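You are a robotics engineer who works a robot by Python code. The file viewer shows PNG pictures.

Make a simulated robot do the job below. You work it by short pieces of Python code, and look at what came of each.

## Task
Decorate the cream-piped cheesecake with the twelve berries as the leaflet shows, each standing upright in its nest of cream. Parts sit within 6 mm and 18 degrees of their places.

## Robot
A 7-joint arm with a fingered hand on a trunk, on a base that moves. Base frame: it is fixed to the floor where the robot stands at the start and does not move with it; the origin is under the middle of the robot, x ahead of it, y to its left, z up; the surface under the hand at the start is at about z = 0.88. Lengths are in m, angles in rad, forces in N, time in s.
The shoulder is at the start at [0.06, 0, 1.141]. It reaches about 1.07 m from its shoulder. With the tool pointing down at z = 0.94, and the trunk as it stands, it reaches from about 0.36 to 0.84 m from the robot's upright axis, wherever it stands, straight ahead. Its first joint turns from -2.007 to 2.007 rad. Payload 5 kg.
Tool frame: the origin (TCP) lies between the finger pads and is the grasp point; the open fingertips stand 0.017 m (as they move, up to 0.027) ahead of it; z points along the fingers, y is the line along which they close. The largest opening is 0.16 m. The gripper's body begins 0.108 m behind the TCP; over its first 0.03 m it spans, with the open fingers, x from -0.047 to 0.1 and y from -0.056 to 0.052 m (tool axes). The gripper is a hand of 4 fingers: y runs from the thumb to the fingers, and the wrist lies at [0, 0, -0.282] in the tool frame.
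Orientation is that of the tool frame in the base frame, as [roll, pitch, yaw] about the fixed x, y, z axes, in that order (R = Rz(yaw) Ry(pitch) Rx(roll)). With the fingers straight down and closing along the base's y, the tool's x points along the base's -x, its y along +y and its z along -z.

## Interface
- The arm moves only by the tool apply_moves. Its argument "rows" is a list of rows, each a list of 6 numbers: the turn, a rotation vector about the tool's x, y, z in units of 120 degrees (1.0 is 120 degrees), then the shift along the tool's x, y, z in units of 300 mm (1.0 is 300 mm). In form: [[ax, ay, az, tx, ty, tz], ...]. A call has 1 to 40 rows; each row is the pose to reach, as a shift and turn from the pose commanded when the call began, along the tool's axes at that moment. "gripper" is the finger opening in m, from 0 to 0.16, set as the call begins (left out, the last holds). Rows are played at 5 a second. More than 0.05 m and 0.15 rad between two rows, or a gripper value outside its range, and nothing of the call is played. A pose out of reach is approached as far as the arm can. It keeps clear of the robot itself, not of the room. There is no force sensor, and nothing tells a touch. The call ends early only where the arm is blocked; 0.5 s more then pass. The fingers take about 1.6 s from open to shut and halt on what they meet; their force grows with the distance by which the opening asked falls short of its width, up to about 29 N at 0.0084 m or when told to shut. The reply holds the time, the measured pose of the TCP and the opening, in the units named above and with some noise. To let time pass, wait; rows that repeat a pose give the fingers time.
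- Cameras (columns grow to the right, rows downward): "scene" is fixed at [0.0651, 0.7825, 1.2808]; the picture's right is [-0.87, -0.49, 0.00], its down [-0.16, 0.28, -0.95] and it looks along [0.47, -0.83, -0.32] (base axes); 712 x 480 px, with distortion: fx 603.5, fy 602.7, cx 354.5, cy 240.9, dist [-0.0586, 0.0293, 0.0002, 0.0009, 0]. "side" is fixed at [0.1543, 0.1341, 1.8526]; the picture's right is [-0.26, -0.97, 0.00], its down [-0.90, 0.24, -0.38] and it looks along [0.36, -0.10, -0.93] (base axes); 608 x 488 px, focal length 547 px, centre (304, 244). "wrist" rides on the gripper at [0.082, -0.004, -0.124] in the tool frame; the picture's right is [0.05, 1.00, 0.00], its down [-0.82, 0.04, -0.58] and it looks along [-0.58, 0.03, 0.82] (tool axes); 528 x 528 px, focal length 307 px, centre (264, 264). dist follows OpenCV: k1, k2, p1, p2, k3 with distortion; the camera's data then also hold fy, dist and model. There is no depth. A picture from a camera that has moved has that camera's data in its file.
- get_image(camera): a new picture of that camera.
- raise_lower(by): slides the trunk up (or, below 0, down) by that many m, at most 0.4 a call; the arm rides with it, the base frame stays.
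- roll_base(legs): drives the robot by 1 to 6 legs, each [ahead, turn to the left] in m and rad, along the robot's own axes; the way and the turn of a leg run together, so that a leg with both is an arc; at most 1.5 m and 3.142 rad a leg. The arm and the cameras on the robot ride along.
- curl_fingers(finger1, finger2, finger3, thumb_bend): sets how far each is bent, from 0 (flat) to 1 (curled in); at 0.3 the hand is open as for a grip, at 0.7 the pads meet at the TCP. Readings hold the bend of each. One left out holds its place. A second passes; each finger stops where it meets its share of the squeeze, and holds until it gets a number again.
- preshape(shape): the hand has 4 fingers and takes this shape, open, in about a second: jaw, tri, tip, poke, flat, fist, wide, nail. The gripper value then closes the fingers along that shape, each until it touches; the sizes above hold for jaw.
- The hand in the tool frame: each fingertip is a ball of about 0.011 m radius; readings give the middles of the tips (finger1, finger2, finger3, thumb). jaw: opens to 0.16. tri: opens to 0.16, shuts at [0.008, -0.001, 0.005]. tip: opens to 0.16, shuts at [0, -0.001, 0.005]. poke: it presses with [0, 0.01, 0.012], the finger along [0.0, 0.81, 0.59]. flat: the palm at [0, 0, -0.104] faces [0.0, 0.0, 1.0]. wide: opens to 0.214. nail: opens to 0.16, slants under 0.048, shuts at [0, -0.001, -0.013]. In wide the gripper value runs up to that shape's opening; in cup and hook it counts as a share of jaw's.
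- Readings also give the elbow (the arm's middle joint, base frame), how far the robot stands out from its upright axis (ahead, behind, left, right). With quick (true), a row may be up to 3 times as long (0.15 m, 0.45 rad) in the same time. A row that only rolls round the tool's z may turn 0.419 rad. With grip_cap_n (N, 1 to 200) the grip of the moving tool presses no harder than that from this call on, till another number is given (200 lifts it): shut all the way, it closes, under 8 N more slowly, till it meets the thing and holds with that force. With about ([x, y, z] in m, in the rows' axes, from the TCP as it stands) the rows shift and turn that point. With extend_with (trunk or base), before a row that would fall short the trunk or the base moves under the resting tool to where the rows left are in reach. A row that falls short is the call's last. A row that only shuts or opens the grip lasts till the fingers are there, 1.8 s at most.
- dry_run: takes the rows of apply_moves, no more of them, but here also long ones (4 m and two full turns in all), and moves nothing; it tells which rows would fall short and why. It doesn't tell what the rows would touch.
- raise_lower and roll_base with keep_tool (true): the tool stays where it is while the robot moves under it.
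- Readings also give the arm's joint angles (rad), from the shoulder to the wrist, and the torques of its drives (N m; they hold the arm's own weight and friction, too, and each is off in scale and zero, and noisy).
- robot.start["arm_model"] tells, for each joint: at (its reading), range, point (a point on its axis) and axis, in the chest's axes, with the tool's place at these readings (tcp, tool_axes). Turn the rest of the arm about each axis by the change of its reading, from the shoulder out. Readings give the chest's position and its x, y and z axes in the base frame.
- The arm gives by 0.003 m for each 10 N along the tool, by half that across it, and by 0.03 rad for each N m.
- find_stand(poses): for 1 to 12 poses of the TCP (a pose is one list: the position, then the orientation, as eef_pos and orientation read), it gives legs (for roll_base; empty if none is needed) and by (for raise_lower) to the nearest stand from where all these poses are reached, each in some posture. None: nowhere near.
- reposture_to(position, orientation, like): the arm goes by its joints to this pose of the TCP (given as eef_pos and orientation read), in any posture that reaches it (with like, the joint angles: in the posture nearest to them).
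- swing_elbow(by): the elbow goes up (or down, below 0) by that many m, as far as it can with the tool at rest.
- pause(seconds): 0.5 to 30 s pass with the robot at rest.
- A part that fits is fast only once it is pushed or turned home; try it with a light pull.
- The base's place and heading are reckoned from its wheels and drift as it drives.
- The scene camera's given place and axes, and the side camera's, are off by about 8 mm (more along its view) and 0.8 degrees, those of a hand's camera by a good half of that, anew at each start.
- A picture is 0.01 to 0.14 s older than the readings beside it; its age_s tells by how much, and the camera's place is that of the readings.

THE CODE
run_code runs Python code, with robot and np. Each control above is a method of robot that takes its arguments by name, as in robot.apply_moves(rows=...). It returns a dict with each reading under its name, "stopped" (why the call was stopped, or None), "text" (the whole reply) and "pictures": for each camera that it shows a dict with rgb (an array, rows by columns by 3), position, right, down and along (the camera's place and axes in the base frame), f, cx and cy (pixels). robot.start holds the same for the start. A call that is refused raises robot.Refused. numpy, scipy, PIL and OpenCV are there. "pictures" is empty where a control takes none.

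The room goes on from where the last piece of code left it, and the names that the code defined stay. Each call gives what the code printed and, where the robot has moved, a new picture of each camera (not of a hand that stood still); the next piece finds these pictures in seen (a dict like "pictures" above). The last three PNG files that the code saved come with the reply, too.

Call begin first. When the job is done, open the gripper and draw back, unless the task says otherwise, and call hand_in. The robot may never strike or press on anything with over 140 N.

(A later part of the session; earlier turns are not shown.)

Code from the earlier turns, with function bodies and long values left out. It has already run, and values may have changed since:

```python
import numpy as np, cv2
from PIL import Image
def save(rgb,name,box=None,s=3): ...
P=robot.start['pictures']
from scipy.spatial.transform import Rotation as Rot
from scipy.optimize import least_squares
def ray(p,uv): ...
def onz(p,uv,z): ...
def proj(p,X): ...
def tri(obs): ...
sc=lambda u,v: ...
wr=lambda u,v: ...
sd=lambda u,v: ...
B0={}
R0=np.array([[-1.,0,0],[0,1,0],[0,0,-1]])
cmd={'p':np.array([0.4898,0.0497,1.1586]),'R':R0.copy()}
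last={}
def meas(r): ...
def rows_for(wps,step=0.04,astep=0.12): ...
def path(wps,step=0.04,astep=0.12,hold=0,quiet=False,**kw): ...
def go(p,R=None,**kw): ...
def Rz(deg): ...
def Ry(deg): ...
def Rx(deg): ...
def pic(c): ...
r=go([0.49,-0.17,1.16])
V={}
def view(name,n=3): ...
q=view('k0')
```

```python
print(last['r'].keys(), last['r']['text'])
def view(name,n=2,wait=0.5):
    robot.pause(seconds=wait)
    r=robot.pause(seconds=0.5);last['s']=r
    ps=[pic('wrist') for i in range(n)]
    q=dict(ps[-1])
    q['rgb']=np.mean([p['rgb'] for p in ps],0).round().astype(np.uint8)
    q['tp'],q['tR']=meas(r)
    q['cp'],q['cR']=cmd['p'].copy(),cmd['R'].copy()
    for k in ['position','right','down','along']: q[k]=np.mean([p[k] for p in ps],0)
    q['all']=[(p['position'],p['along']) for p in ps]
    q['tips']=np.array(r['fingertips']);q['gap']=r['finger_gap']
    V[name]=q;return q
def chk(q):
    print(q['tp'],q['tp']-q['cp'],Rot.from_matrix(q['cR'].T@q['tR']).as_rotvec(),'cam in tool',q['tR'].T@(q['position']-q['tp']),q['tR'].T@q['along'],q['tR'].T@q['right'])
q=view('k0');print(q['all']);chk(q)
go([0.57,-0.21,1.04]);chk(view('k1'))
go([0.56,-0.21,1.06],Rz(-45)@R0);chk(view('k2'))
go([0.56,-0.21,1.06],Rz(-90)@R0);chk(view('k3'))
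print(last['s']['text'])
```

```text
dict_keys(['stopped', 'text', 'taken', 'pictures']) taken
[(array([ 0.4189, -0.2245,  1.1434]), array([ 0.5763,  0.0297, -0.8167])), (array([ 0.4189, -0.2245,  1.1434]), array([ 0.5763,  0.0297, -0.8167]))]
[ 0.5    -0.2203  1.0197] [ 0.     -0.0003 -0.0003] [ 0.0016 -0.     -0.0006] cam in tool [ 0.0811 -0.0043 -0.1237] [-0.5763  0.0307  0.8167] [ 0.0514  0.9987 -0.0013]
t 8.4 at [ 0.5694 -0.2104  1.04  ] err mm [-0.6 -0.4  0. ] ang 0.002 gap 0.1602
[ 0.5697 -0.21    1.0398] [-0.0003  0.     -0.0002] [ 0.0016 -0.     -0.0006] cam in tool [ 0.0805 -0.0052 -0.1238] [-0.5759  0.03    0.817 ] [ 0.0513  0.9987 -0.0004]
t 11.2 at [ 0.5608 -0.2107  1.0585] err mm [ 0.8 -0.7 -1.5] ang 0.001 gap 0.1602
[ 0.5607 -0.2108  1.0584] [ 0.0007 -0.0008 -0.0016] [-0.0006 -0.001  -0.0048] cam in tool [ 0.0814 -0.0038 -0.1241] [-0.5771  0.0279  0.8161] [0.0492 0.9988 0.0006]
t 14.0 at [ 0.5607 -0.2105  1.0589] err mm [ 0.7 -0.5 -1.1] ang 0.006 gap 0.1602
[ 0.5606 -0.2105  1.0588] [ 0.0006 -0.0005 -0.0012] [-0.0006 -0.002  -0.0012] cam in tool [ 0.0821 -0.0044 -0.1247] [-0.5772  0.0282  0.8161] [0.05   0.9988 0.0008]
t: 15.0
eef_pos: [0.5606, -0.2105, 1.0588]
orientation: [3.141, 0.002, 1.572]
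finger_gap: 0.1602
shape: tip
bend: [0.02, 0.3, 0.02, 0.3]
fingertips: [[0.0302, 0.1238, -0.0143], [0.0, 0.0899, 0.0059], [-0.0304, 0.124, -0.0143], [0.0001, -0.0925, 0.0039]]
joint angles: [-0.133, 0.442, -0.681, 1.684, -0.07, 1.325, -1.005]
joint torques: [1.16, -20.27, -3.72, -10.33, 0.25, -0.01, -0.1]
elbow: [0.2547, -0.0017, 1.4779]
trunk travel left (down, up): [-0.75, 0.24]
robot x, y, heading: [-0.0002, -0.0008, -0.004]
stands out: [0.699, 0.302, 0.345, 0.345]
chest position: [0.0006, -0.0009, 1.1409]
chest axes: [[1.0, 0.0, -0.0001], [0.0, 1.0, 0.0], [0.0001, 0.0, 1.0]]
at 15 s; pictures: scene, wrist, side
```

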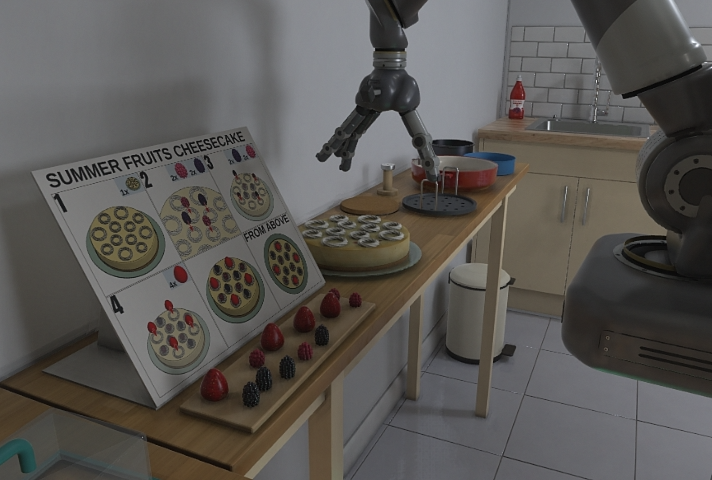

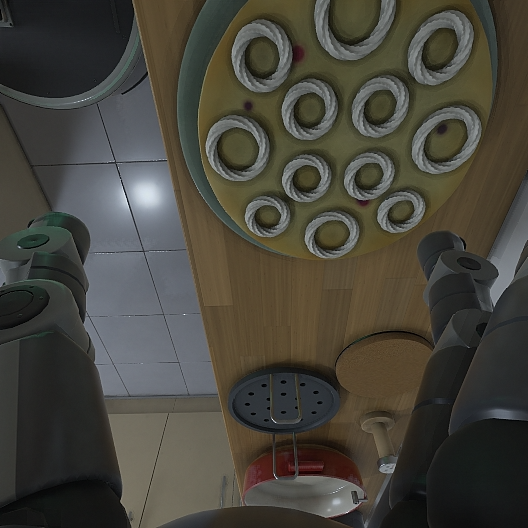

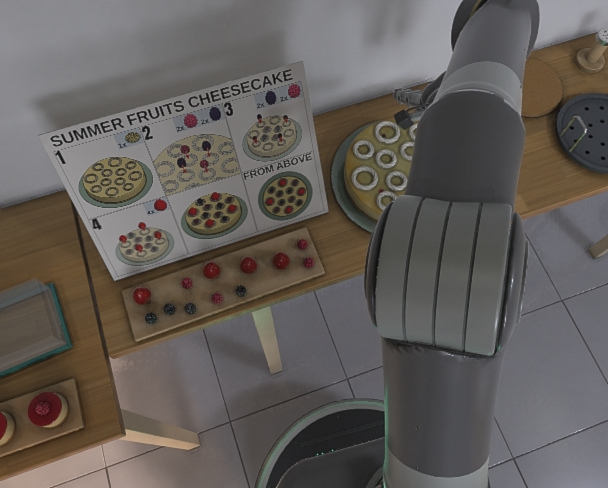

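```python
go([0.58,-0.16,1.05],Rz(-90)@R0);chk(view('k4'))
go([0.60,-0.19,1.05],Rz(-135)@R0);chk(view('k5'))
go([0.62,-0.22,1.05],Rz(-180)@R0);chk(view('k6'))
go([0.60,-0.20,1.05],Rz(-90)@R0)
go([0.60,-0.20,1.06],Ry(20)@R0);chk(view('k7'))
go([0.53,-0.20,1.04],Ry(-20)@R0);chk(view('k8'))
go([0.57,-0.20,1.04],Rx(15)@R0);chk(view('k9'))
go([0.56,-0.20,1.0],R0);chk(view('k10'))
ims=[V['k%d'%i]['rgb'] for i in range(11)]+[V['c0']['rgb']]
Image.fromarray(np.vstack([np.hstack(ims[i*4:i*4+4]) for i in range(3)])).save('a.png')
```

```text
t 15.8 at [ 0.58   -0.1604  1.0509] err mm [ 0.  -0.4  0.9] ang 0.004 gap 0.1602
[ 0.5801 -0.1601  1.0511] [ 0.0001 -0.0001  0.0011] [-0.0006 -0.002  -0.0012] cam in tool [ 0.0801 -0.0046 -0.1225] [-0.5771  0.029   0.8163] [0.0507 0.9987 0.0003]
t 18.7 at [ 0.6009 -0.1896  1.0502] err mm [0.9 0.4 0.2] ang 0.002 gap 0.1602
[ 0.6009 -0.1897  1.0501] [0.0009 0.0003 0.0001] [ 0.0006 -0.001  -0.0036] cam in tool [ 0.0807 -0.004  -0.1224] [-0.5746  0.0294  0.8179] [ 0.0492  0.9988 -0.0013]
t 21.4 at [ 0.6202 -0.2199  1.0504] err mm [0.2 0.1 0.4] ang 0.004 gap 0.1602
[ 0.6203 -0.22    1.0503] [0.0003 0.     0.0003] [-0.0046 -0.001  -0.    ] cam in tool [ 0.0816 -0.0037 -0.124 ] [-0.5772  0.029   0.8162] [0.0506 0.9987 0.0004]
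t 25.6 at [ 0.5996 -0.201   1.0499] err mm [-0.4 -1.  -0.1] ang 0.007 gap 0.1602
t 28.8 at [ 0.5995 -0.2005  1.0606] err mm [-0.5 -0.5  0.6] ang 0.004 gap 0.1602
[ 0.5997 -0.2006  1.0606] [-0.0003 -0.0006  0.0006] [-0.0011 -0.0001  0.0015] cam in tool [ 0.0816 -0.0045 -0.1234] [-0.5752  0.0309  0.8174] [ 0.0529  0.9985 -0.0005]
t 31.5 at [ 0.5303 -0.2     1.0403] err mm [0.3 0.  0.3] ang 0.003 gap 0.1602
[ 0.5299 -0.2001  1.0403] [-0.0001 -0.0001  0.0003] [-0.0018  0.0011 -0.0034] cam in tool [ 0.0809 -0.0041 -0.1237] [-0.5768  0.0283  0.8164] [0.0513 0.9987 0.0016]
t 33.9 at [ 0.5696 -0.2007  1.0385] err mm [-0.4 -0.7 -1.5] ang 0.004 gap 0.1602
[ 0.5695 -0.2006  1.0387] [-0.0005 -0.0006 -0.0013] [ 0.0022 -0.0019  0.0032] cam in tool [ 0.0805 -0.0048 -0.1247] [-0.5778  0.0301  0.8156] [ 0.05    0.9988 -0.0015]
t 35.9 at [ 0.5601 -0.2     1.0002] err mm [0.1 0.  0.2] ang 0.003 gap 0.1602
[ 0.56   -0.1995  0.9996] [ 0.      0.0005 -0.0004] [-0.0026 -0.001  -0.0026] cam in tool [ 0.0807 -0.0035 -0.1231] [-0.5763  0.0312  0.8167] [0.0539 0.9985 0.    ]
at 37 s; pictures: scene, wrist, side
```

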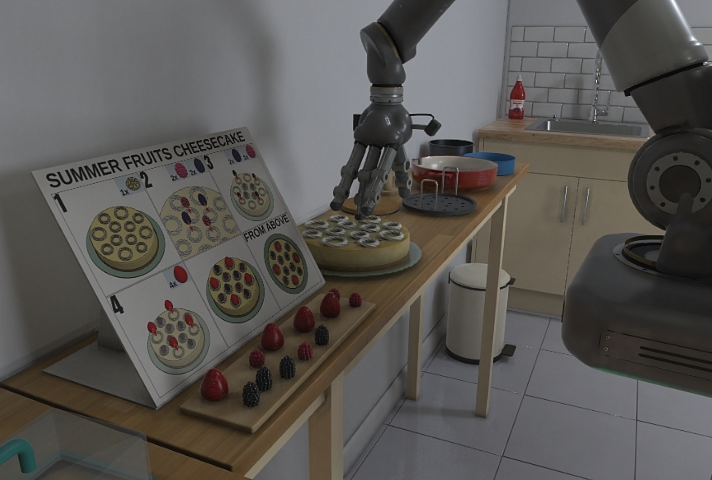

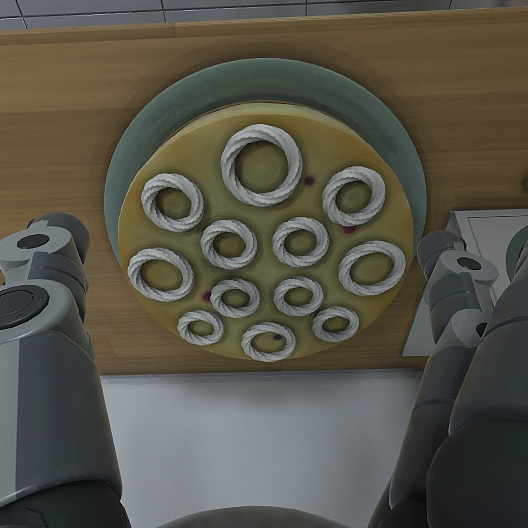

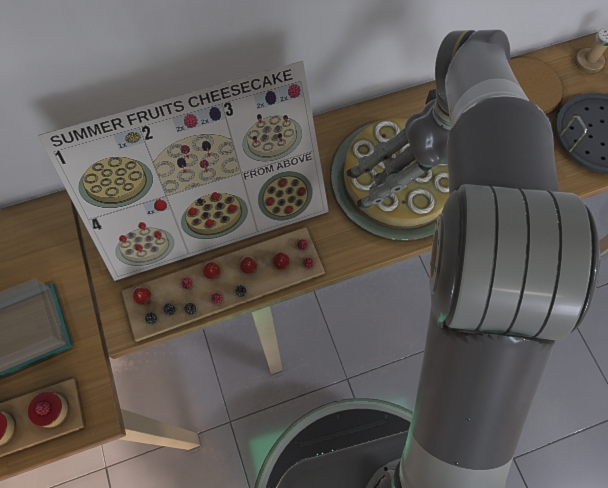

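```python
ks=['k%d'%i for i in range(11)]
def whitemask(rgb):
    f=cv2.GaussianBlur(rgb.astype(np.float32),(0,0),0.6)
    return f
# rough nest centres from k10
q=V['k10']
uv={'Sn':(261,165),'Sr':(161,274),'Sl':(372,268),'Sf':(268,342),'Onr':(172,202),'Onl':(354,196),'Ofr':(200,328),'Ofl':(335,324),'Inr':(229,244),'Inl':(300,242),'Ifr':(235,298),'Ifl':(298,296)}
o=tri([(V['k10'],(261,165)),(V['k3'],(238,148)),(V['k0'],(285,237))]);print(o)
N0={k:onz(q,v,o[0][2]) for k,v in uv.items()}
for k,v in N0.items():print(k,v)
rgb=q['rgb'].astype(float)
print(rgb[165,225],rgb[165,261],rgb[130,261],rgb[200,230],rgb[210,220])
ms=[]
for k in ks:
    f=V[k]['rgb'].astype(np.float32)
    m=(f[...,2]/(f[...,1]+1)>0.85)&(f[...,1]>60)
    im=V[k]['rgb'].copy();im[m]=im[m]//2+np.array([120,0,0],np.uint8)
    for n,X in N0.items():
        u=proj(V[k],X)[0];cv2.circle(im,(int(u[0]),int(u[1])),2,(0,255,0),-1)
    ms.append(im)
ms.append(ms[0]*0)
Image.fromarray(np.vstack([np.hstack(ms[i*4:i*4+4]) for i in range(3)])).resize((1584,1188)).save('m.png')
```

```text
(array([ 0.5402, -0.1997,  0.9293]), [array([2.9, 0.5]), array([2. , 4.8]), array([ 2.2, -2.5])])
Sn [ 0.5399 -0.2014  0.9293]
Sr [ 0.63   -0.2758  0.9293]
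Sl [ 0.6151 -0.111   0.9293]
Sf [ 0.7054 -0.1864  0.9293]
Onr [ 0.5681 -0.2601  0.9293]
Onl [ 0.5571 -0.1385  0.9293]
Ofr [ 0.6898 -0.249   0.9293]
Ofl [ 0.6781 -0.128   0.9293]
Inr [ 0.5993 -0.222   0.9293]
Inl [ 0.5947 -0.17    0.9293]
Ifr [ 0.652  -0.2175  0.9293]
Ifl [ 0.6469 -0.1651  0.9293]
[106. 110. 106.] [97. 94. 62.] [134. 139. 137.] [85. 86. 60.] [98. 98. 68.]
at 37 s; pictures: m.png
```

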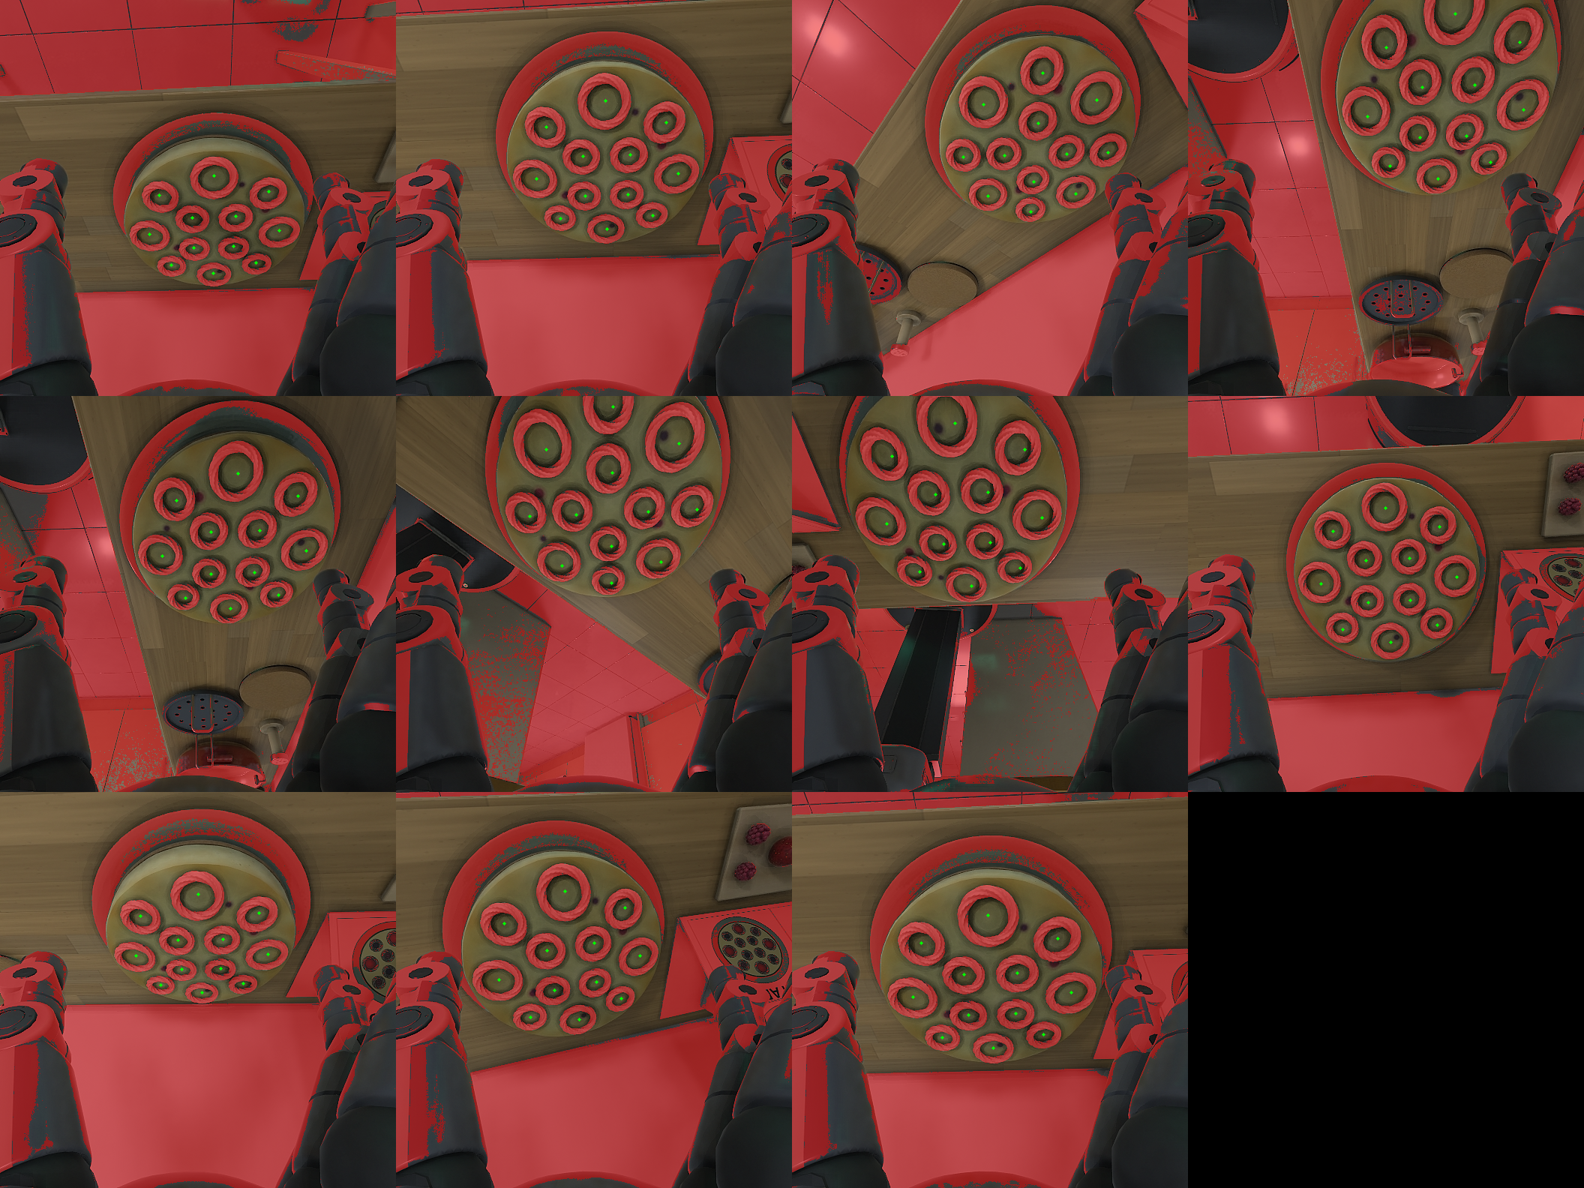

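```python
names=list(N0)
def ring_obs(q,Nd,tol=14):
    f=q['rgb'].astype(np.float32)
    S=4
    F=cv2.resize(f,None,fx=S,fy=S,interpolation=cv2.INTER_CUBIC)
    m=((F[...,2]/(F[...,1]+1)>0.85)&(F[...,1]>55)).astype(np.uint8)
    m=cv2.morphologyEx(m,cv2.MORPH_OPEN,np.ones((5,5),np.uint8))
    m=cv2.morphologyEx(m,cv2.MORPH_CLOSE,np.ones((3,3),np.uint8))
    cs,h=cv2.findContours(m,cv2.RETR_CCOMP,cv2.CHAIN_APPROX_NONE)
    out={}
    for c,hh in zip(cs,h[0]):
        if hh[3]!=-1 or len(c)<200: continue
        c=(c[:,0,:]+0.5)/S-0.5
        if c.min()<2 or c.max()>525: continue
        e=cv2.fitEllipse(c.astype(np.float32))
        if not(20<e[1][0]<130 and e[1][1]<150): continue
        ar=cv2.contourArea(c.astype(np.float32))/(np.pi*e[1][0]*e[1][1]/4)
        hull=cv2.contourArea(cv2.convexHull(c.astype(np.float32)))
        if cv2.contourArea(c.astype(np.float32))/hull<0.95: continue
        for n,X in Nd.items():
            if np.linalg.norm(proj(q,X)[0]-e[0])<tol:
                out[n]=c[np.linspace(0,len(c)-1,40).astype(int)]
    return out
OB={k:ring_obs(V[k],N0) for k in ks}
print({k:len(v) for k,v in OB.items()})
camR_nom=np.stack([V['k0']['tR'].T@V['k0'][a] for a in('right','down','along')],1)
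Rs_=[np.stack([V[k]['tR'].T@V[k][a] for a in('right','down','along')],1) for k in ks]
camR_nom=Rot.from_matrix(Rs_).mean().as_matrix();camp_nom=np.mean([V[k]['tR'].T@(V[k]['position']-V[k]['tp']) for k in ks],0)
print(camR_nom,camp_nom)
def campose(q,x,mode):
    if mode=='pic':
        R=Rot.from_matrix(np.stack([q['right'],q['down'],q['along']],1)).as_matrix();p=q['position']
    elif mode=='read': R=q['tR']@camR_nom;p=q['tp']+q['tR']@camp_nom
    else: R=q['cR']@camR_nom;p=q['cp']+q['cR']@camp_nom
    return p+R@x[:3],R@Rot.from_rotvec(x[3:6]).as_matrix()
th=np.linspace(0,2*np.pi,90,endpoint=False)
def torus_res(o,D,c,Rm,r):
    # signed distance of rays to the tube, outer silhouette
    t=(c[2]-o[2])/D[:,2];X=o+D*t[:,None]-c
    a=np.arctan2(X[:,1],X[:,0])
    for it in range(4):
        C=c+Rm*np.stack([np.cos(a),np.sin(a),0*a],1)
        tt=((C-o)*D).sum(1);Y=o+D*tt[:,None]
        a=np.arctan2(Y[:,1]-c[1],Y[:,0]-c[0])
    C=c+Rm*np.stack([np.cos(a),np.sin(a),0*a],1)
    W=C-o;d=np.linalg.norm(W-D*(W*D).sum(1)[:,None],axis=1)
    return d-r
def fitall(mode,freef=False,cx=263.5):
    def res(x,per=False):
        out=[];pv={}
        f=307.2*(1+(x[34] if freef else 0))
        for k in ks:
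            p,R=campose(V[k],x,mode);rr=[]
            for n,c in OB[k].items():
                i=names.index(n)
                D=np.c_[(c-cx)/f,np.ones(len(c))]@R.T;D/=np.linalg.norm(D,axis=1)[:,None]
                rr.append(torus_res(p,D,np.array([x[6+2*i],x[7+2*i],x[30]]),x[31] if n[0]=='S' else x[32],x[33]))
            rr=np.concatenate(rr)*1000;out.append(rr);pv[k]=round(rr.std(),2)
        return pv if per else np.concatenate(out+[[x[34]*10]])
    x0=np.r_[np.zeros(6),np.concatenate([N0[n][:2] for n in names]),0.929,0.021,0.0145,0.005,0]
    s=least_squares(res,x0,loss='soft_l1',f_scale=0.5,x_scale=0.001,max_nfev=30)
    print(mode,'rms',s.fun.std(),'cam',s.x[:6],'z,R',s.x[30:],res(s.x,True))
    return s.x
XS={m:fitall(m) for m in('pic','read','cmd')}
xf=fitall('pic',True)
for m in XS: print(m,XS[m][6:30].reshape(-1,2).mean(0))
```

```text
{'k0': 12, 'k1': 12, 'k2': 12, 'k3': 11, 'k4': 12, 'k5': 11, 'k6': 11, 'k7': 12, 'k8': 11, 'k9': 12, 'k10': 12}
[[ 0.051  -0.8155 -0.5765]
 [ 0.9987  0.0415  0.0295]
 [-0.0001 -0.5773  0.8166]] [ 0.081  -0.0043 -0.1236]
pic rms 0.6173125399056967 cam [ 0.0032  0.002   0.0033  0.0008 -0.0031  0.0142] z,R [0.9353 0.0217 0.0171 0.0031 0.    ] {'k0': np.float64(0.38), 'k1': np.float64(0.42), 'k2': np.float64(0.28), 'k3': np.float64(0.31), 'k4': np.float64(1.09), 'k5': np.float64(0.52), 'k6': np.float64(0.5), 'k7': np.float64(0.4), 'k8': np.float64(0.54), 'k9': np.float64(0.56), 'k10': np.float64(1.05)}
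read rms 0.4682934286131123 cam [ 0.003   0.0012  0.0043  0.0023 -0.0002  0.0039] z,R [0.9333 0.0216 0.0169 0.0032 0.    ] {'k0': np.float64(0.4), 'k1': np.float64(0.23), 'k2': np.float64(0.36), 'k3': np.float64(0.29), 'k4': np.float64(0.91), 'k5': np.float64(0.5), 'k6': np.float64(0.55), 'k7': np.float64(0.43), 'k8': np.float64(0.38), 'k9': np.float64(0.35), 'k10': np.float64(0.37)}
cmd rms 0.5212521942734062 cam [ 0.0049  0.001   0.0033  0.0007 -0.0074  0.0086] z,R [0.9339 0.0215 0.0168 0.0033 0.    ] {'k0': np.float64(0.41), 'k1': np.float64(0.28), 'k2': np.float64(0.38), 'k3': np.float64(0.27), 'k4': np.float64(0.54), 'k5': np.float64(0.73), 'k6': np.float64(0.58), 'k7': np.float64(0.34), 'k8': np.float64(0.39), 'k9': np.float64(0.73), 'k10': np.float64(0.71)}
pic rms 0.6167061731634996 cam [ 0.0033  0.0022  0.0047  0.0015 -0.0034  0.0142] z,R [ 0.9353  0.0216  0.017   0.0031 -0.0054] {'k0': np.float64(0.38), 'k1': np.float64(0.43), 'k2': np.float64(0.28), 'k3': np.float64(0.3), 'k4': np.float64(1.09), 'k5': np.float64(0.52), 'k6': np.float64(0.5), 'k7': np.float64(0.41), 'k8': np.float64(0.53), 'k9': np.float64(0.56), 'k10': np.float64(1.05)}
pic [ 0.6228 -0.1925]
read [ 0.6224 -0.1919]
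cmd [ 0.6226 -0.1917]
at 37 s; pictures: none, as the robot has not moved
```

```python
def toolpose(q,w=(0.45,0.3,0.25)):
    Rp=Rot.from_matrix(np.stack([q['right'],q['down'],q['along']],1)).as_matrix()@camR_nom.T
    pp=q['position']-Rp@camp_nom
    R=Rot.from_matrix([q['tR'],q['cR'],Rp]).mean(weights=w).as_matrix()
    return w[0]*q['tp']+w[1]*q['cp']+w[2]*pp,R
_cp=campose
def campose(q,x,mode):
    if mode!='mix': return _cp(q,x,mode)
    p,R=toolpose(q);p=p+R@camp_nom;R=R@camR_nom
    return p+R@x[:3],R@Rot.from_rotvec(x[3:6]).as_matrix()
XM=fitall('mix')
NEST={n:np.r_[XM[6+2*i:8+2*i],XM[30]] for i,n in enumerate(names)}
cc=np.mean(list(NEST.values()),0);print(cc)
for n,v in NEST.items(): d=v-cc;print(n,v,'r %.1f a %.1f'%(1000*np.hypot(*d[:2]),np.degrees(np.arctan2(d[1],d[0]))))
camp=camp_nom+camR_nom@XM[:3];camR=camR_nom@Rot.from_rotvec(XM[3:6]).as_matrix();print(camp,camR)
def cal(q):
    p,R=campose(q,XM,'mix');return dict(rgb=q['rgb'],position=p,right=R[:,0],down=R[:,1],along=R[:,2],f=307.2,cx=263.5,cy=263.5)
toolcam=dict(position=camp,right=camR[:,0],down=camR[:,1],along=camR[:,2],f=307.2,cx=263.5,cy=263.5)
# stain -> cake top height
def darkspot(q,X,w=7):
    u=proj(q,X)[0];x0,y0=int(round(u[0])),int(round(u[1]))
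    if min(x0,y0)<w or max(x0,y0)>527-w: return None
    g=q['rgb'][y0-w:y0+w+1,x0-w:x0+w+1].astype(float);s=np.clip(g[...,2]-g[...,1]+8,0,None)*(g[...,1]<62)
    if s.sum()<20:return None
    yy,xx=np.mgrid[-w:w+1,-w:w+1];return np.array([x0+(s*xx).sum()/s.sum(),y0+(s*yy).sum()/s.sum()])
X=onz(cal(V['k10']),(309,181),0.93)
ob=[(cal(V[k]),darkspot(cal(V[k]),X)) for k in ks];print(tri([o for o in ob if o[1] is not None]))
go([0.52,-0.15,1.08],R0)
go([0.53,0.02,1.08],Ry(-15)@R0);q=view('l1',4);save(q['rgb'],'l1.png',(110,60,420,480),3)
```

```text
mix rms 0.42646955317448854 cam [ 0.0036  0.0014  0.0037  0.0013 -0.0032  0.0079] z,R [0.934  0.0215 0.0168 0.0033 0.    ] {'k0': np.float64(0.38), 'k1': np.float64(0.24), 'k2': np.float64(0.29), 'k3': np.float64(0.27), 'k4': np.float64(0.76), 'k5': np.float64(0.47), 'k6': np.float64(0.56), 'k7': np.float64(0.32), 'k8': np.float64(0.34), 'k9': np.float64(0.29), 'k10': np.float64(0.43)}
[ 0.6226 -0.192   0.934 ]
Sn [ 0.5428 -0.1986  0.934 ] r 80.0 a -175.3
Sr [ 0.6291 -0.2717  0.934 ] r 80.0 a -85.3
Sl [ 0.616  -0.1122  0.934 ] r 80.0 a 94.7
Sf [ 0.7023 -0.1855  0.934 ] r 80.0 a 4.6
Onr [ 0.5689 -0.2552  0.934 ] r 83.0 a -130.3
Onl [ 0.5593 -0.1383  0.934 ] r 83.0 a 139.7
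Ofr [ 0.6858 -0.2456  0.934 ] r 82.9 a -40.3
Ofl [ 0.6763 -0.1286  0.934 ] r 83.0 a 49.7
Inr [ 0.5992 -0.2195  0.934 ] r 36.1 a -130.3
Inl [ 0.5951 -0.1687  0.934 ] r 36.0 a 139.7
Ifr [ 0.6501 -0.2153  0.934 ] r 36.1 a -40.3
Ifl [ 0.6459 -0.1645  0.934 ] r 36.1 a 49.6
[ 0.078  -0.0005 -0.1214] [[ 0.0427 -0.8166 -0.5756]
 [ 0.9991  0.0337  0.0263]
 [-0.0021 -0.5762  0.8173]]
(array([ 0.5504, -0.1678,  0.9311]), [array([-0.1, -0.1]), array([ 0.1, -0.4]), array([0.2, 0.2]), array([0.2, 0.1]), array([-0.1, -0.6]), array([-0.1, -0. ]), array([0.7, 0.2]), array([0.4, 0. ]), array([-0.2,  0.2]), array([ 0. , -0.3]), array([-0.2,  0.6])])
t 37.9 at [ 0.5208 -0.1495  1.0798] err mm [ 0.8  0.5 -0.2] ang 0.006 gap 0.1602
t 39.3 at [0.5301 0.0203 1.0794] err mm [ 0.1  0.3 -0.6] ang 0.004 gap 0.1602
at 40 s; pictures: scene, wrist, side, l1.png
```

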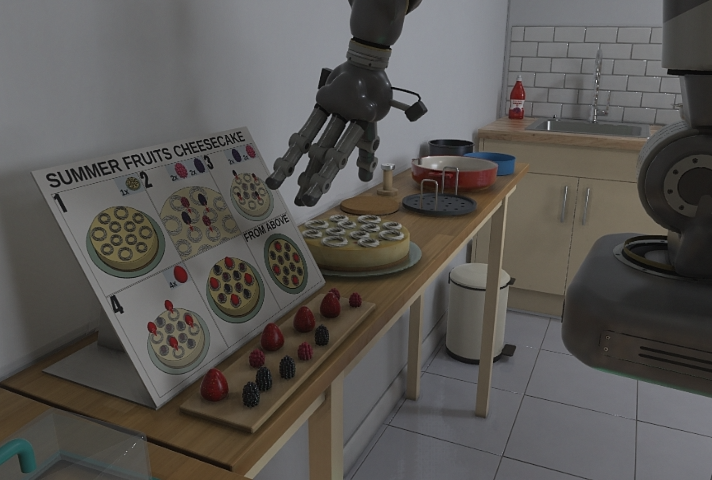

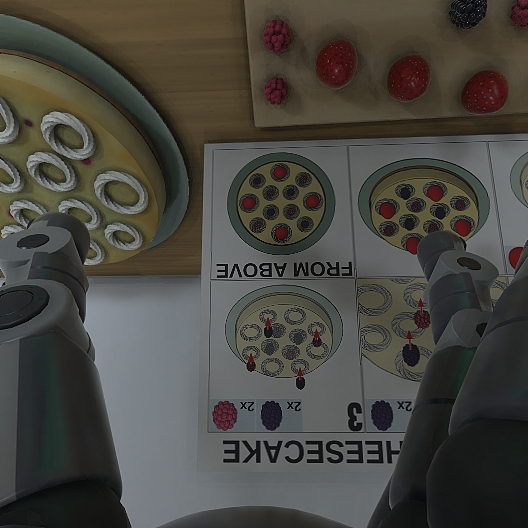

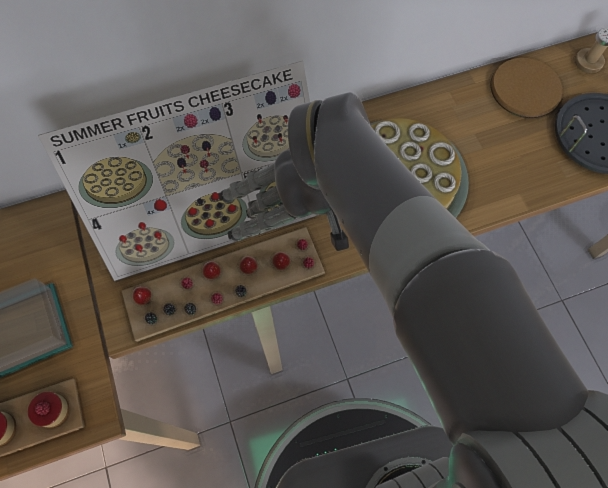

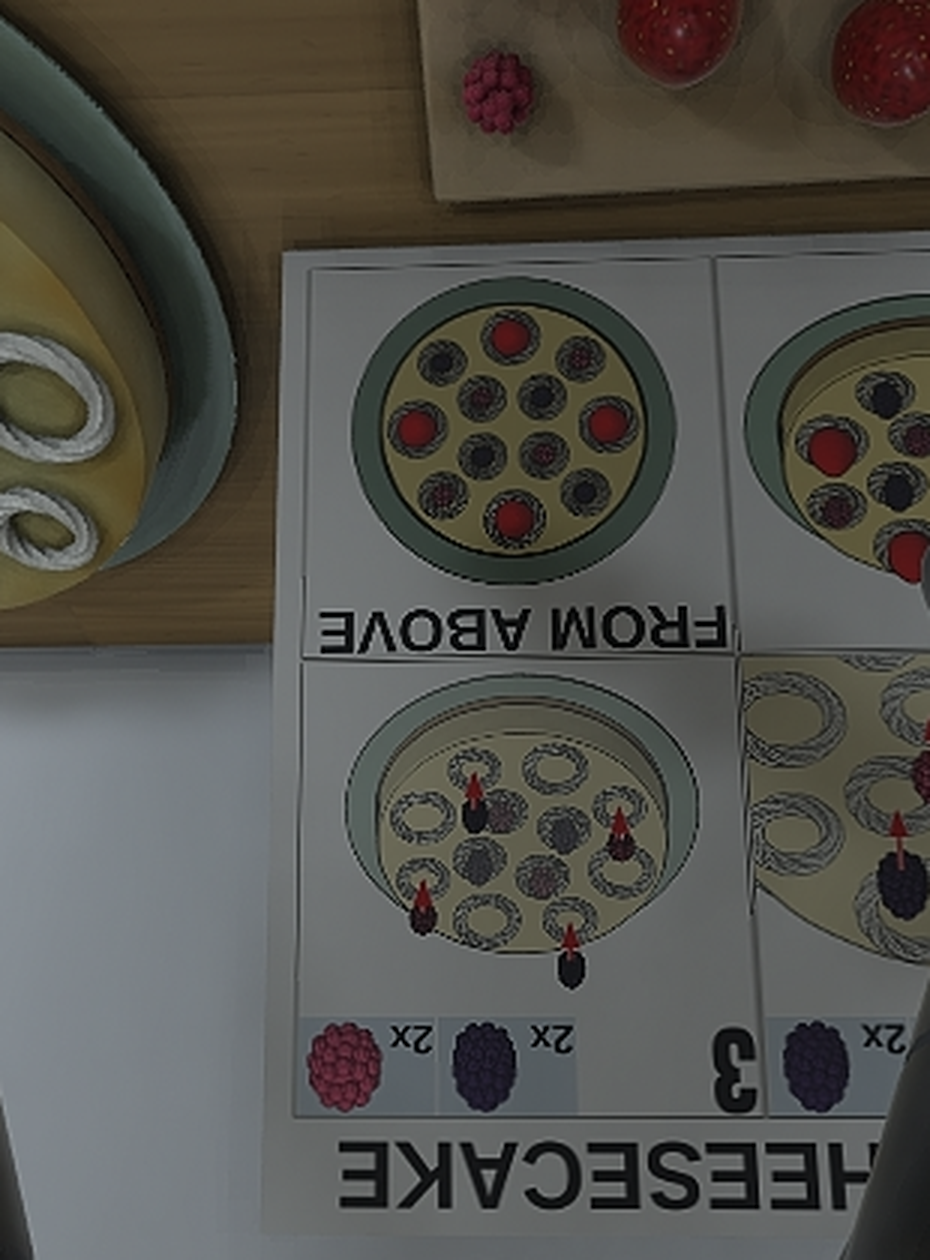

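```python
go([0.49,0.05,1.01],R0);view('b0')
go([0.49,0.15,1.01],R0);view('b1')
go([0.48,0.25,1.01],R0);view('b2')
go([0.47,0.33,1.01],R0);view('b3')
go([0.43,0.29,1.0],Ry(-20)@R0);view('b4')
go([0.43,0.18,1.0],Ry(-20)@R0);view('b5')
go([0.43,0.07,1.0],Ry(-20)@R0);view('b6')
print(last['s']['text'])
ims=[V['b%d'%i]['rgb'] for i in range(7)];ims=[i[:330] for i in ims]+[ims[0][:330]*0]
Image.fromarray(np.vstack([np.hstack(ims[i*2:i*2+2]) for i in range(4)])).save('bb.png')
```

```text
t 41.3 at [0.4898 0.0502 1.0102] err mm [-0.2  0.2  0.2] ang 0.004 gap 0.1602
t 43.3 at [0.4906 0.151  1.0087] err mm [ 0.6  1.  -1.3] ang 0.002 gap 0.1602
t 45.3 at [0.4787 0.2483 1.0098] err mm [-1.3 -1.7 -0.2] ang 0.001 gap 0.1602
t 47.3 at [0.471  0.3293 1.0104] err mm [ 1.  -0.7  0.4] ang 0.003 gap 0.1602
t 49.4 at [0.4292 0.2908 0.9995] err mm [-0.8  0.8 -0.5] ang 0.008 gap 0.1602
t 51.5 at [0.4294 0.1799 0.9997] err mm [-0.6 -0.1 -0.3] ang 0.002 gap 0.1602
t 53.6 at [0.4295 0.0718 1.0007] err mm [-0.5  1.8  0.7] ang 0.002 gap 0.1602
t: 54.6
eef_pos: [0.4294, 0.0715, 1.0007]
orientation: [-3.141, 0.347, 3.139]
finger_gap: 0.1602
shape: tip
bend: [0.02, 0.3, 0.02, 0.3]
fingertips: [[0.0298, 0.1226, -0.0137], [0.0, 0.0899, 0.0059], [-0.0299, 0.1229, -0.0136], [0.0001, -0.0925, 0.0039]]
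joint angles: [-0.525, -0.136, -0.258, 2.534, -0.435, 0.485, -1.164]
joint torques: [1.16, -7.15, 0.82, -8.93, 0.06, -0.48, -0.01]
elbow: [0.0525, -0.0151, 1.5256]
trunk travel left (down, up): [-0.75, 0.24]
robot x, y, heading: [-0.0002, -0.0008, -0.004]
stands out: [0.468, 0.302, 0.345, 0.345]
chest position: [-0.0, 0.0003, 1.1409]
chest axes: [[1.0, 0.0, 0.0], [0.0, 1.0, -0.0001], [0.0, 0.0001, 1.0]]
at 55 s; pictures: scene, wrist, side, bb.png
```

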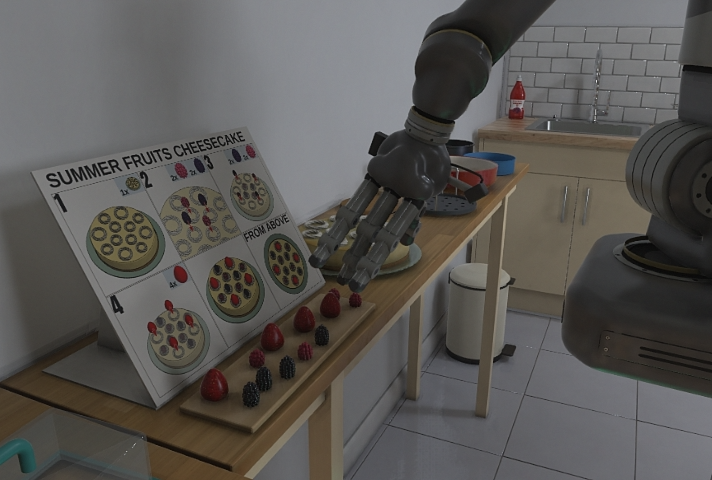

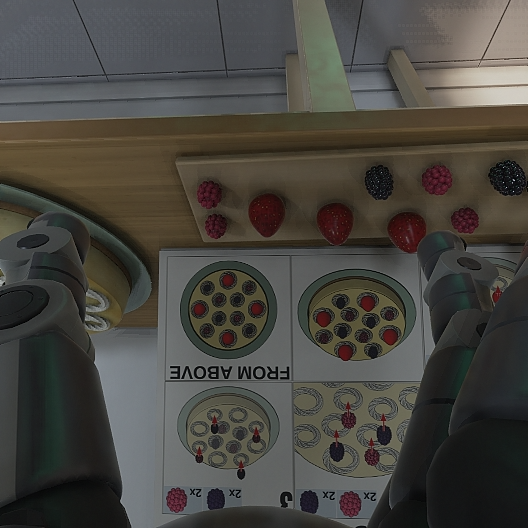

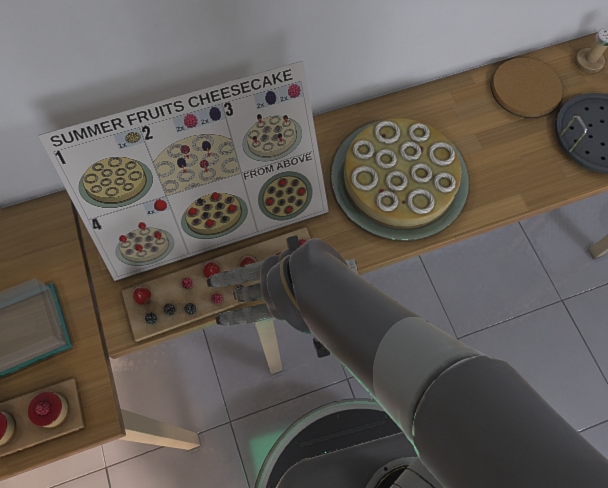

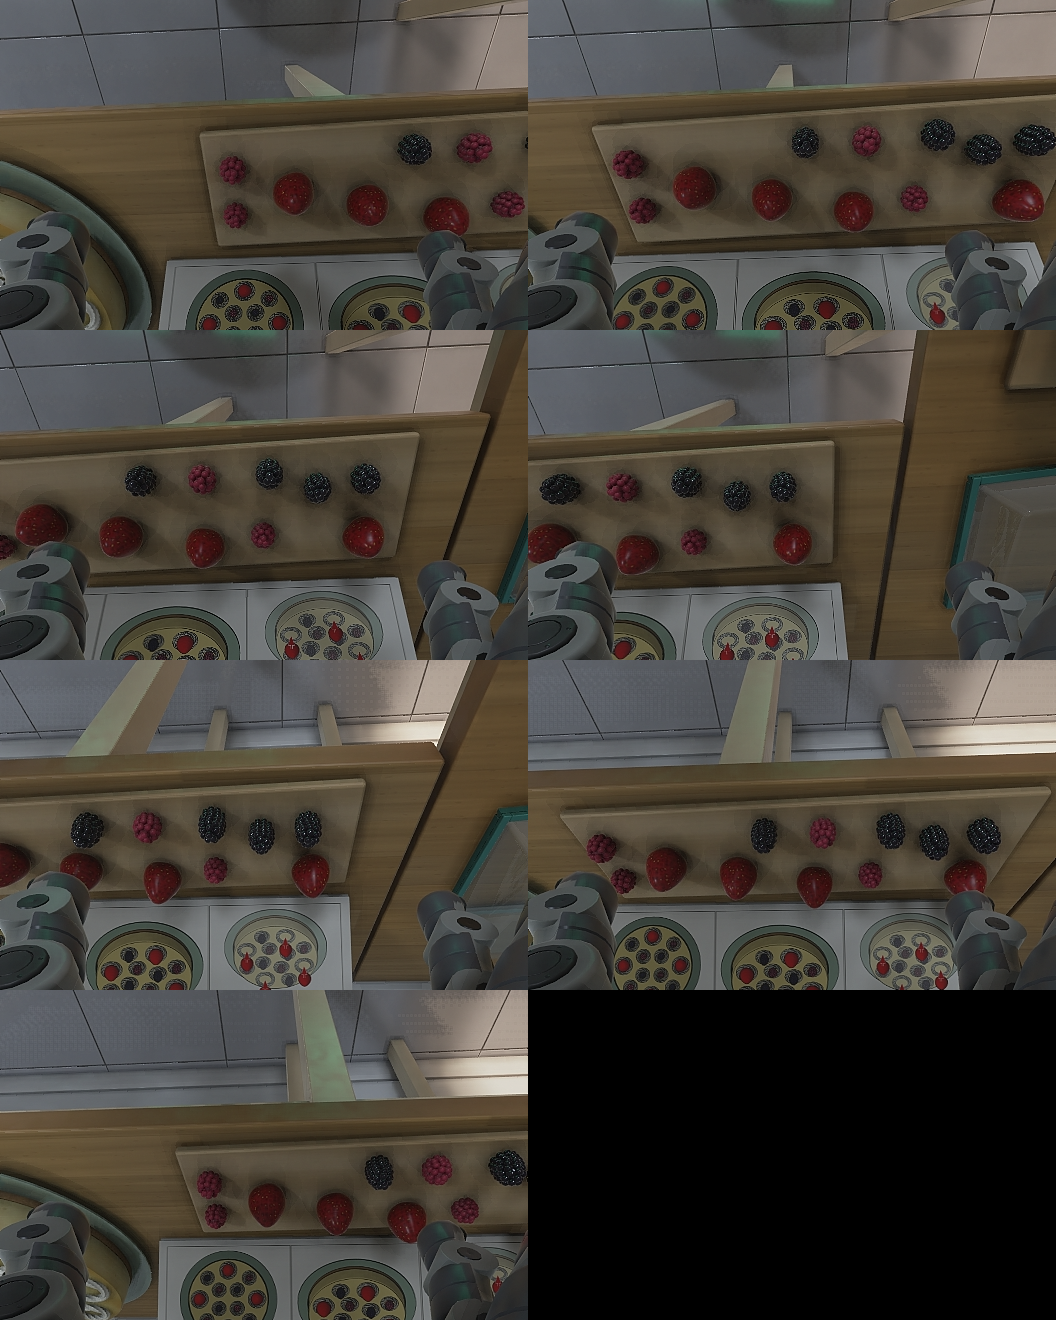

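```python
bks=['b%d'%i for i in range(7)]+['l1']
def berrymask(rgb,kind,S=4):
    F=cv2.resize(rgb.astype(np.float32),None,fx=S,fy=S,interpolation=cv2.INTER_CUBIC)
    F=cv2.GaussianBlur(F,(0,0),1.5)
    r,g,b=F[...,0],F[...,1],F[...,2]
    if kind in'SR': m=(r/(g+1)>1.65)
    else: m=(b/(r+1)>0.82)|(r<28)
    m=m.astype(np.uint8)
    m=cv2.morphologyEx(m,cv2.MORPH_CLOSE,np.ones((7,7),np.uint8))
    m=cv2.morphologyEx(m,cv2.MORPH_OPEN,np.ones((9,9),np.uint8))
    return m
def berry_obs(q,X,kind,tol=12,S=4,minsol=0.88):
    u=proj(q,X)[0]
    if u.min()<15 or u.max()>512: return None
    m=berrymask(q['rgb'],kind)
    cs,h=cv2.findContours(m,cv2.RETR_LIST,cv2.CHAIN_APPROX_NONE)
    best=None
    for c in cs:
        if len(c)<100: continue
        c=((c[:,0,:]+0.5)/S-0.5).astype(np.float32)
        if c.min()<2 or c.max()>525 or len(c)>1500: continue
        M=cv2.moments(c);cen=np.array([M['m10'],M['m01']])/M['m00']
        hull=cv2.convexHull(c)
        if np.linalg.norm(cen-u)<tol and M['m00']/cv2.contourArea(hull)>minsol:
            if best is None or M['m00']>best[0]: best=(M['m00'],c)
    if best is None: return None
    c=best[1];return c[np.linspace(0,len(c)-1,60).astype(int)]
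def dirs(q,c):
    D=np.c_[(c[:,0]-q['cx'])/q['f'],(c[:,1]-q['cy'])/q['f'],np.ones(len(c))]@np.stack([q['right'],q['down'],q['along']])
    return D/np.linalg.norm(D,axis=1)[:,None]
def sph_res(o,D,c,a,b):
    s=np.array([1/a,1/a,1/b]);W=(c-o)*s;E=D*s;E/=np.linalg.norm(E,axis=1)[:,None]
    return (np.linalg.norm(W-E*(E@W)[:,None],axis=1)-1)*a
BER={};BOB={}
for n,X in B0.items():
    ob=[(k,cal(V[k])) for k in bks];ob=[(k,q,berry_obs(q,X+[0.004,0.003,0],n[0])) for k,q in ob];ob=[o for o in ob if o[2] is not None]
    def res(x): return np.concatenate([sph_res(q['position'],dirs(q,c),x[:3],x[3],x[4]) for k,q,c in ob])*1000
    s=least_squares(res,np.r_[X,0.012,0.014],loss='cauchy',f_scale=0.7,x_scale=0.001)
    BER[n]=s.x;BOB[n]=ob;print(n,s.x,'bottom %.4f top %.4f'%(s.x[2]-s.x[4],s.x[2]+s.x[4]),len(ob),np.round([r.std() for r in s.fun.reshape(-1,60)],1))
for k,box in(('b0',(180,110,400,270)),('b3',(130,90,350,290)),('b6',(150,130,400,290))):
    save(V[k]['rgb'],k+'.png',box,5)
```

```text
S1 [0.5042 0.3352 0.9016 0.0153 0.0166] bottom 0.8850 top 0.9182 5 [1.2 0.6 0.5 1.2 1.9]
S2 [0.5199 0.2056 0.9017 0.0152 0.018 ] bottom 0.8837 top 0.9197 8 [1.6 0.5 1.  1.  1.1 1.  1.4 1. ]
S3 [0.5128 0.1382 0.9015 0.0151 0.018 ] bottom 0.8835 top 0.9195 7 [0.5 0.9 1.  3.1 0.9 1.2 0.5]
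S4 [0.5058 0.0779 0.9011 0.015  0.0184] bottom 0.8827 top 0.9194 6 [0.6 0.9 1.2 0.9 1.  0.4]
B1 [0.4587 0.3256 0.9011 0.0096 0.0168] bottom 0.8843 top 0.9179 4 [0.3 0.4 0.3 0.4]
B2 [0.4668 0.2917 0.9008 0.0096 0.0166] bottom 0.8842 top 0.9173 5 [0.3 0.3 0.4 0.3 0.3]
B3 [0.4582 0.2558 0.901  0.0096 0.0166] bottom 0.8844 top 0.9175 5 [0.4 0.4 0.3 0.3 0.3]
B4 [0.4679 0.1622 0.9005 0.0095 0.0165] bottom 0.8841 top 0.9170 6 [0.6 0.5 0.5 0.4 0.4 0.5]
R1 [0.5079 0.2534 0.8985 0.0096 0.0121] bottom 0.8865 top 0.9106 7 [0.8 0.4 0.4 0.4 0.3 0.3 0.6]
R2 [0.4655 0.2068 0.8985 0.0096 0.0123] bottom 0.8862 top 0.9108 7 [0.7 0.3 0.4 0.6 0.3 0.3 0.6]
R3 [0.4908 0.0302 0.8972 0.0097 0.012 ] bottom 0.8852 top 0.9092 5 [0.4 0.5 0.3 0.4 0.4]
R4 [0.5288 0.0321 0.8974 0.0095 0.0117] bottom 0.8856 top 0.9091 5 [0.4 0.6 0.6 0.4 0.5]
at 55 s; pictures: b0.png, b3.png, b6.png
```

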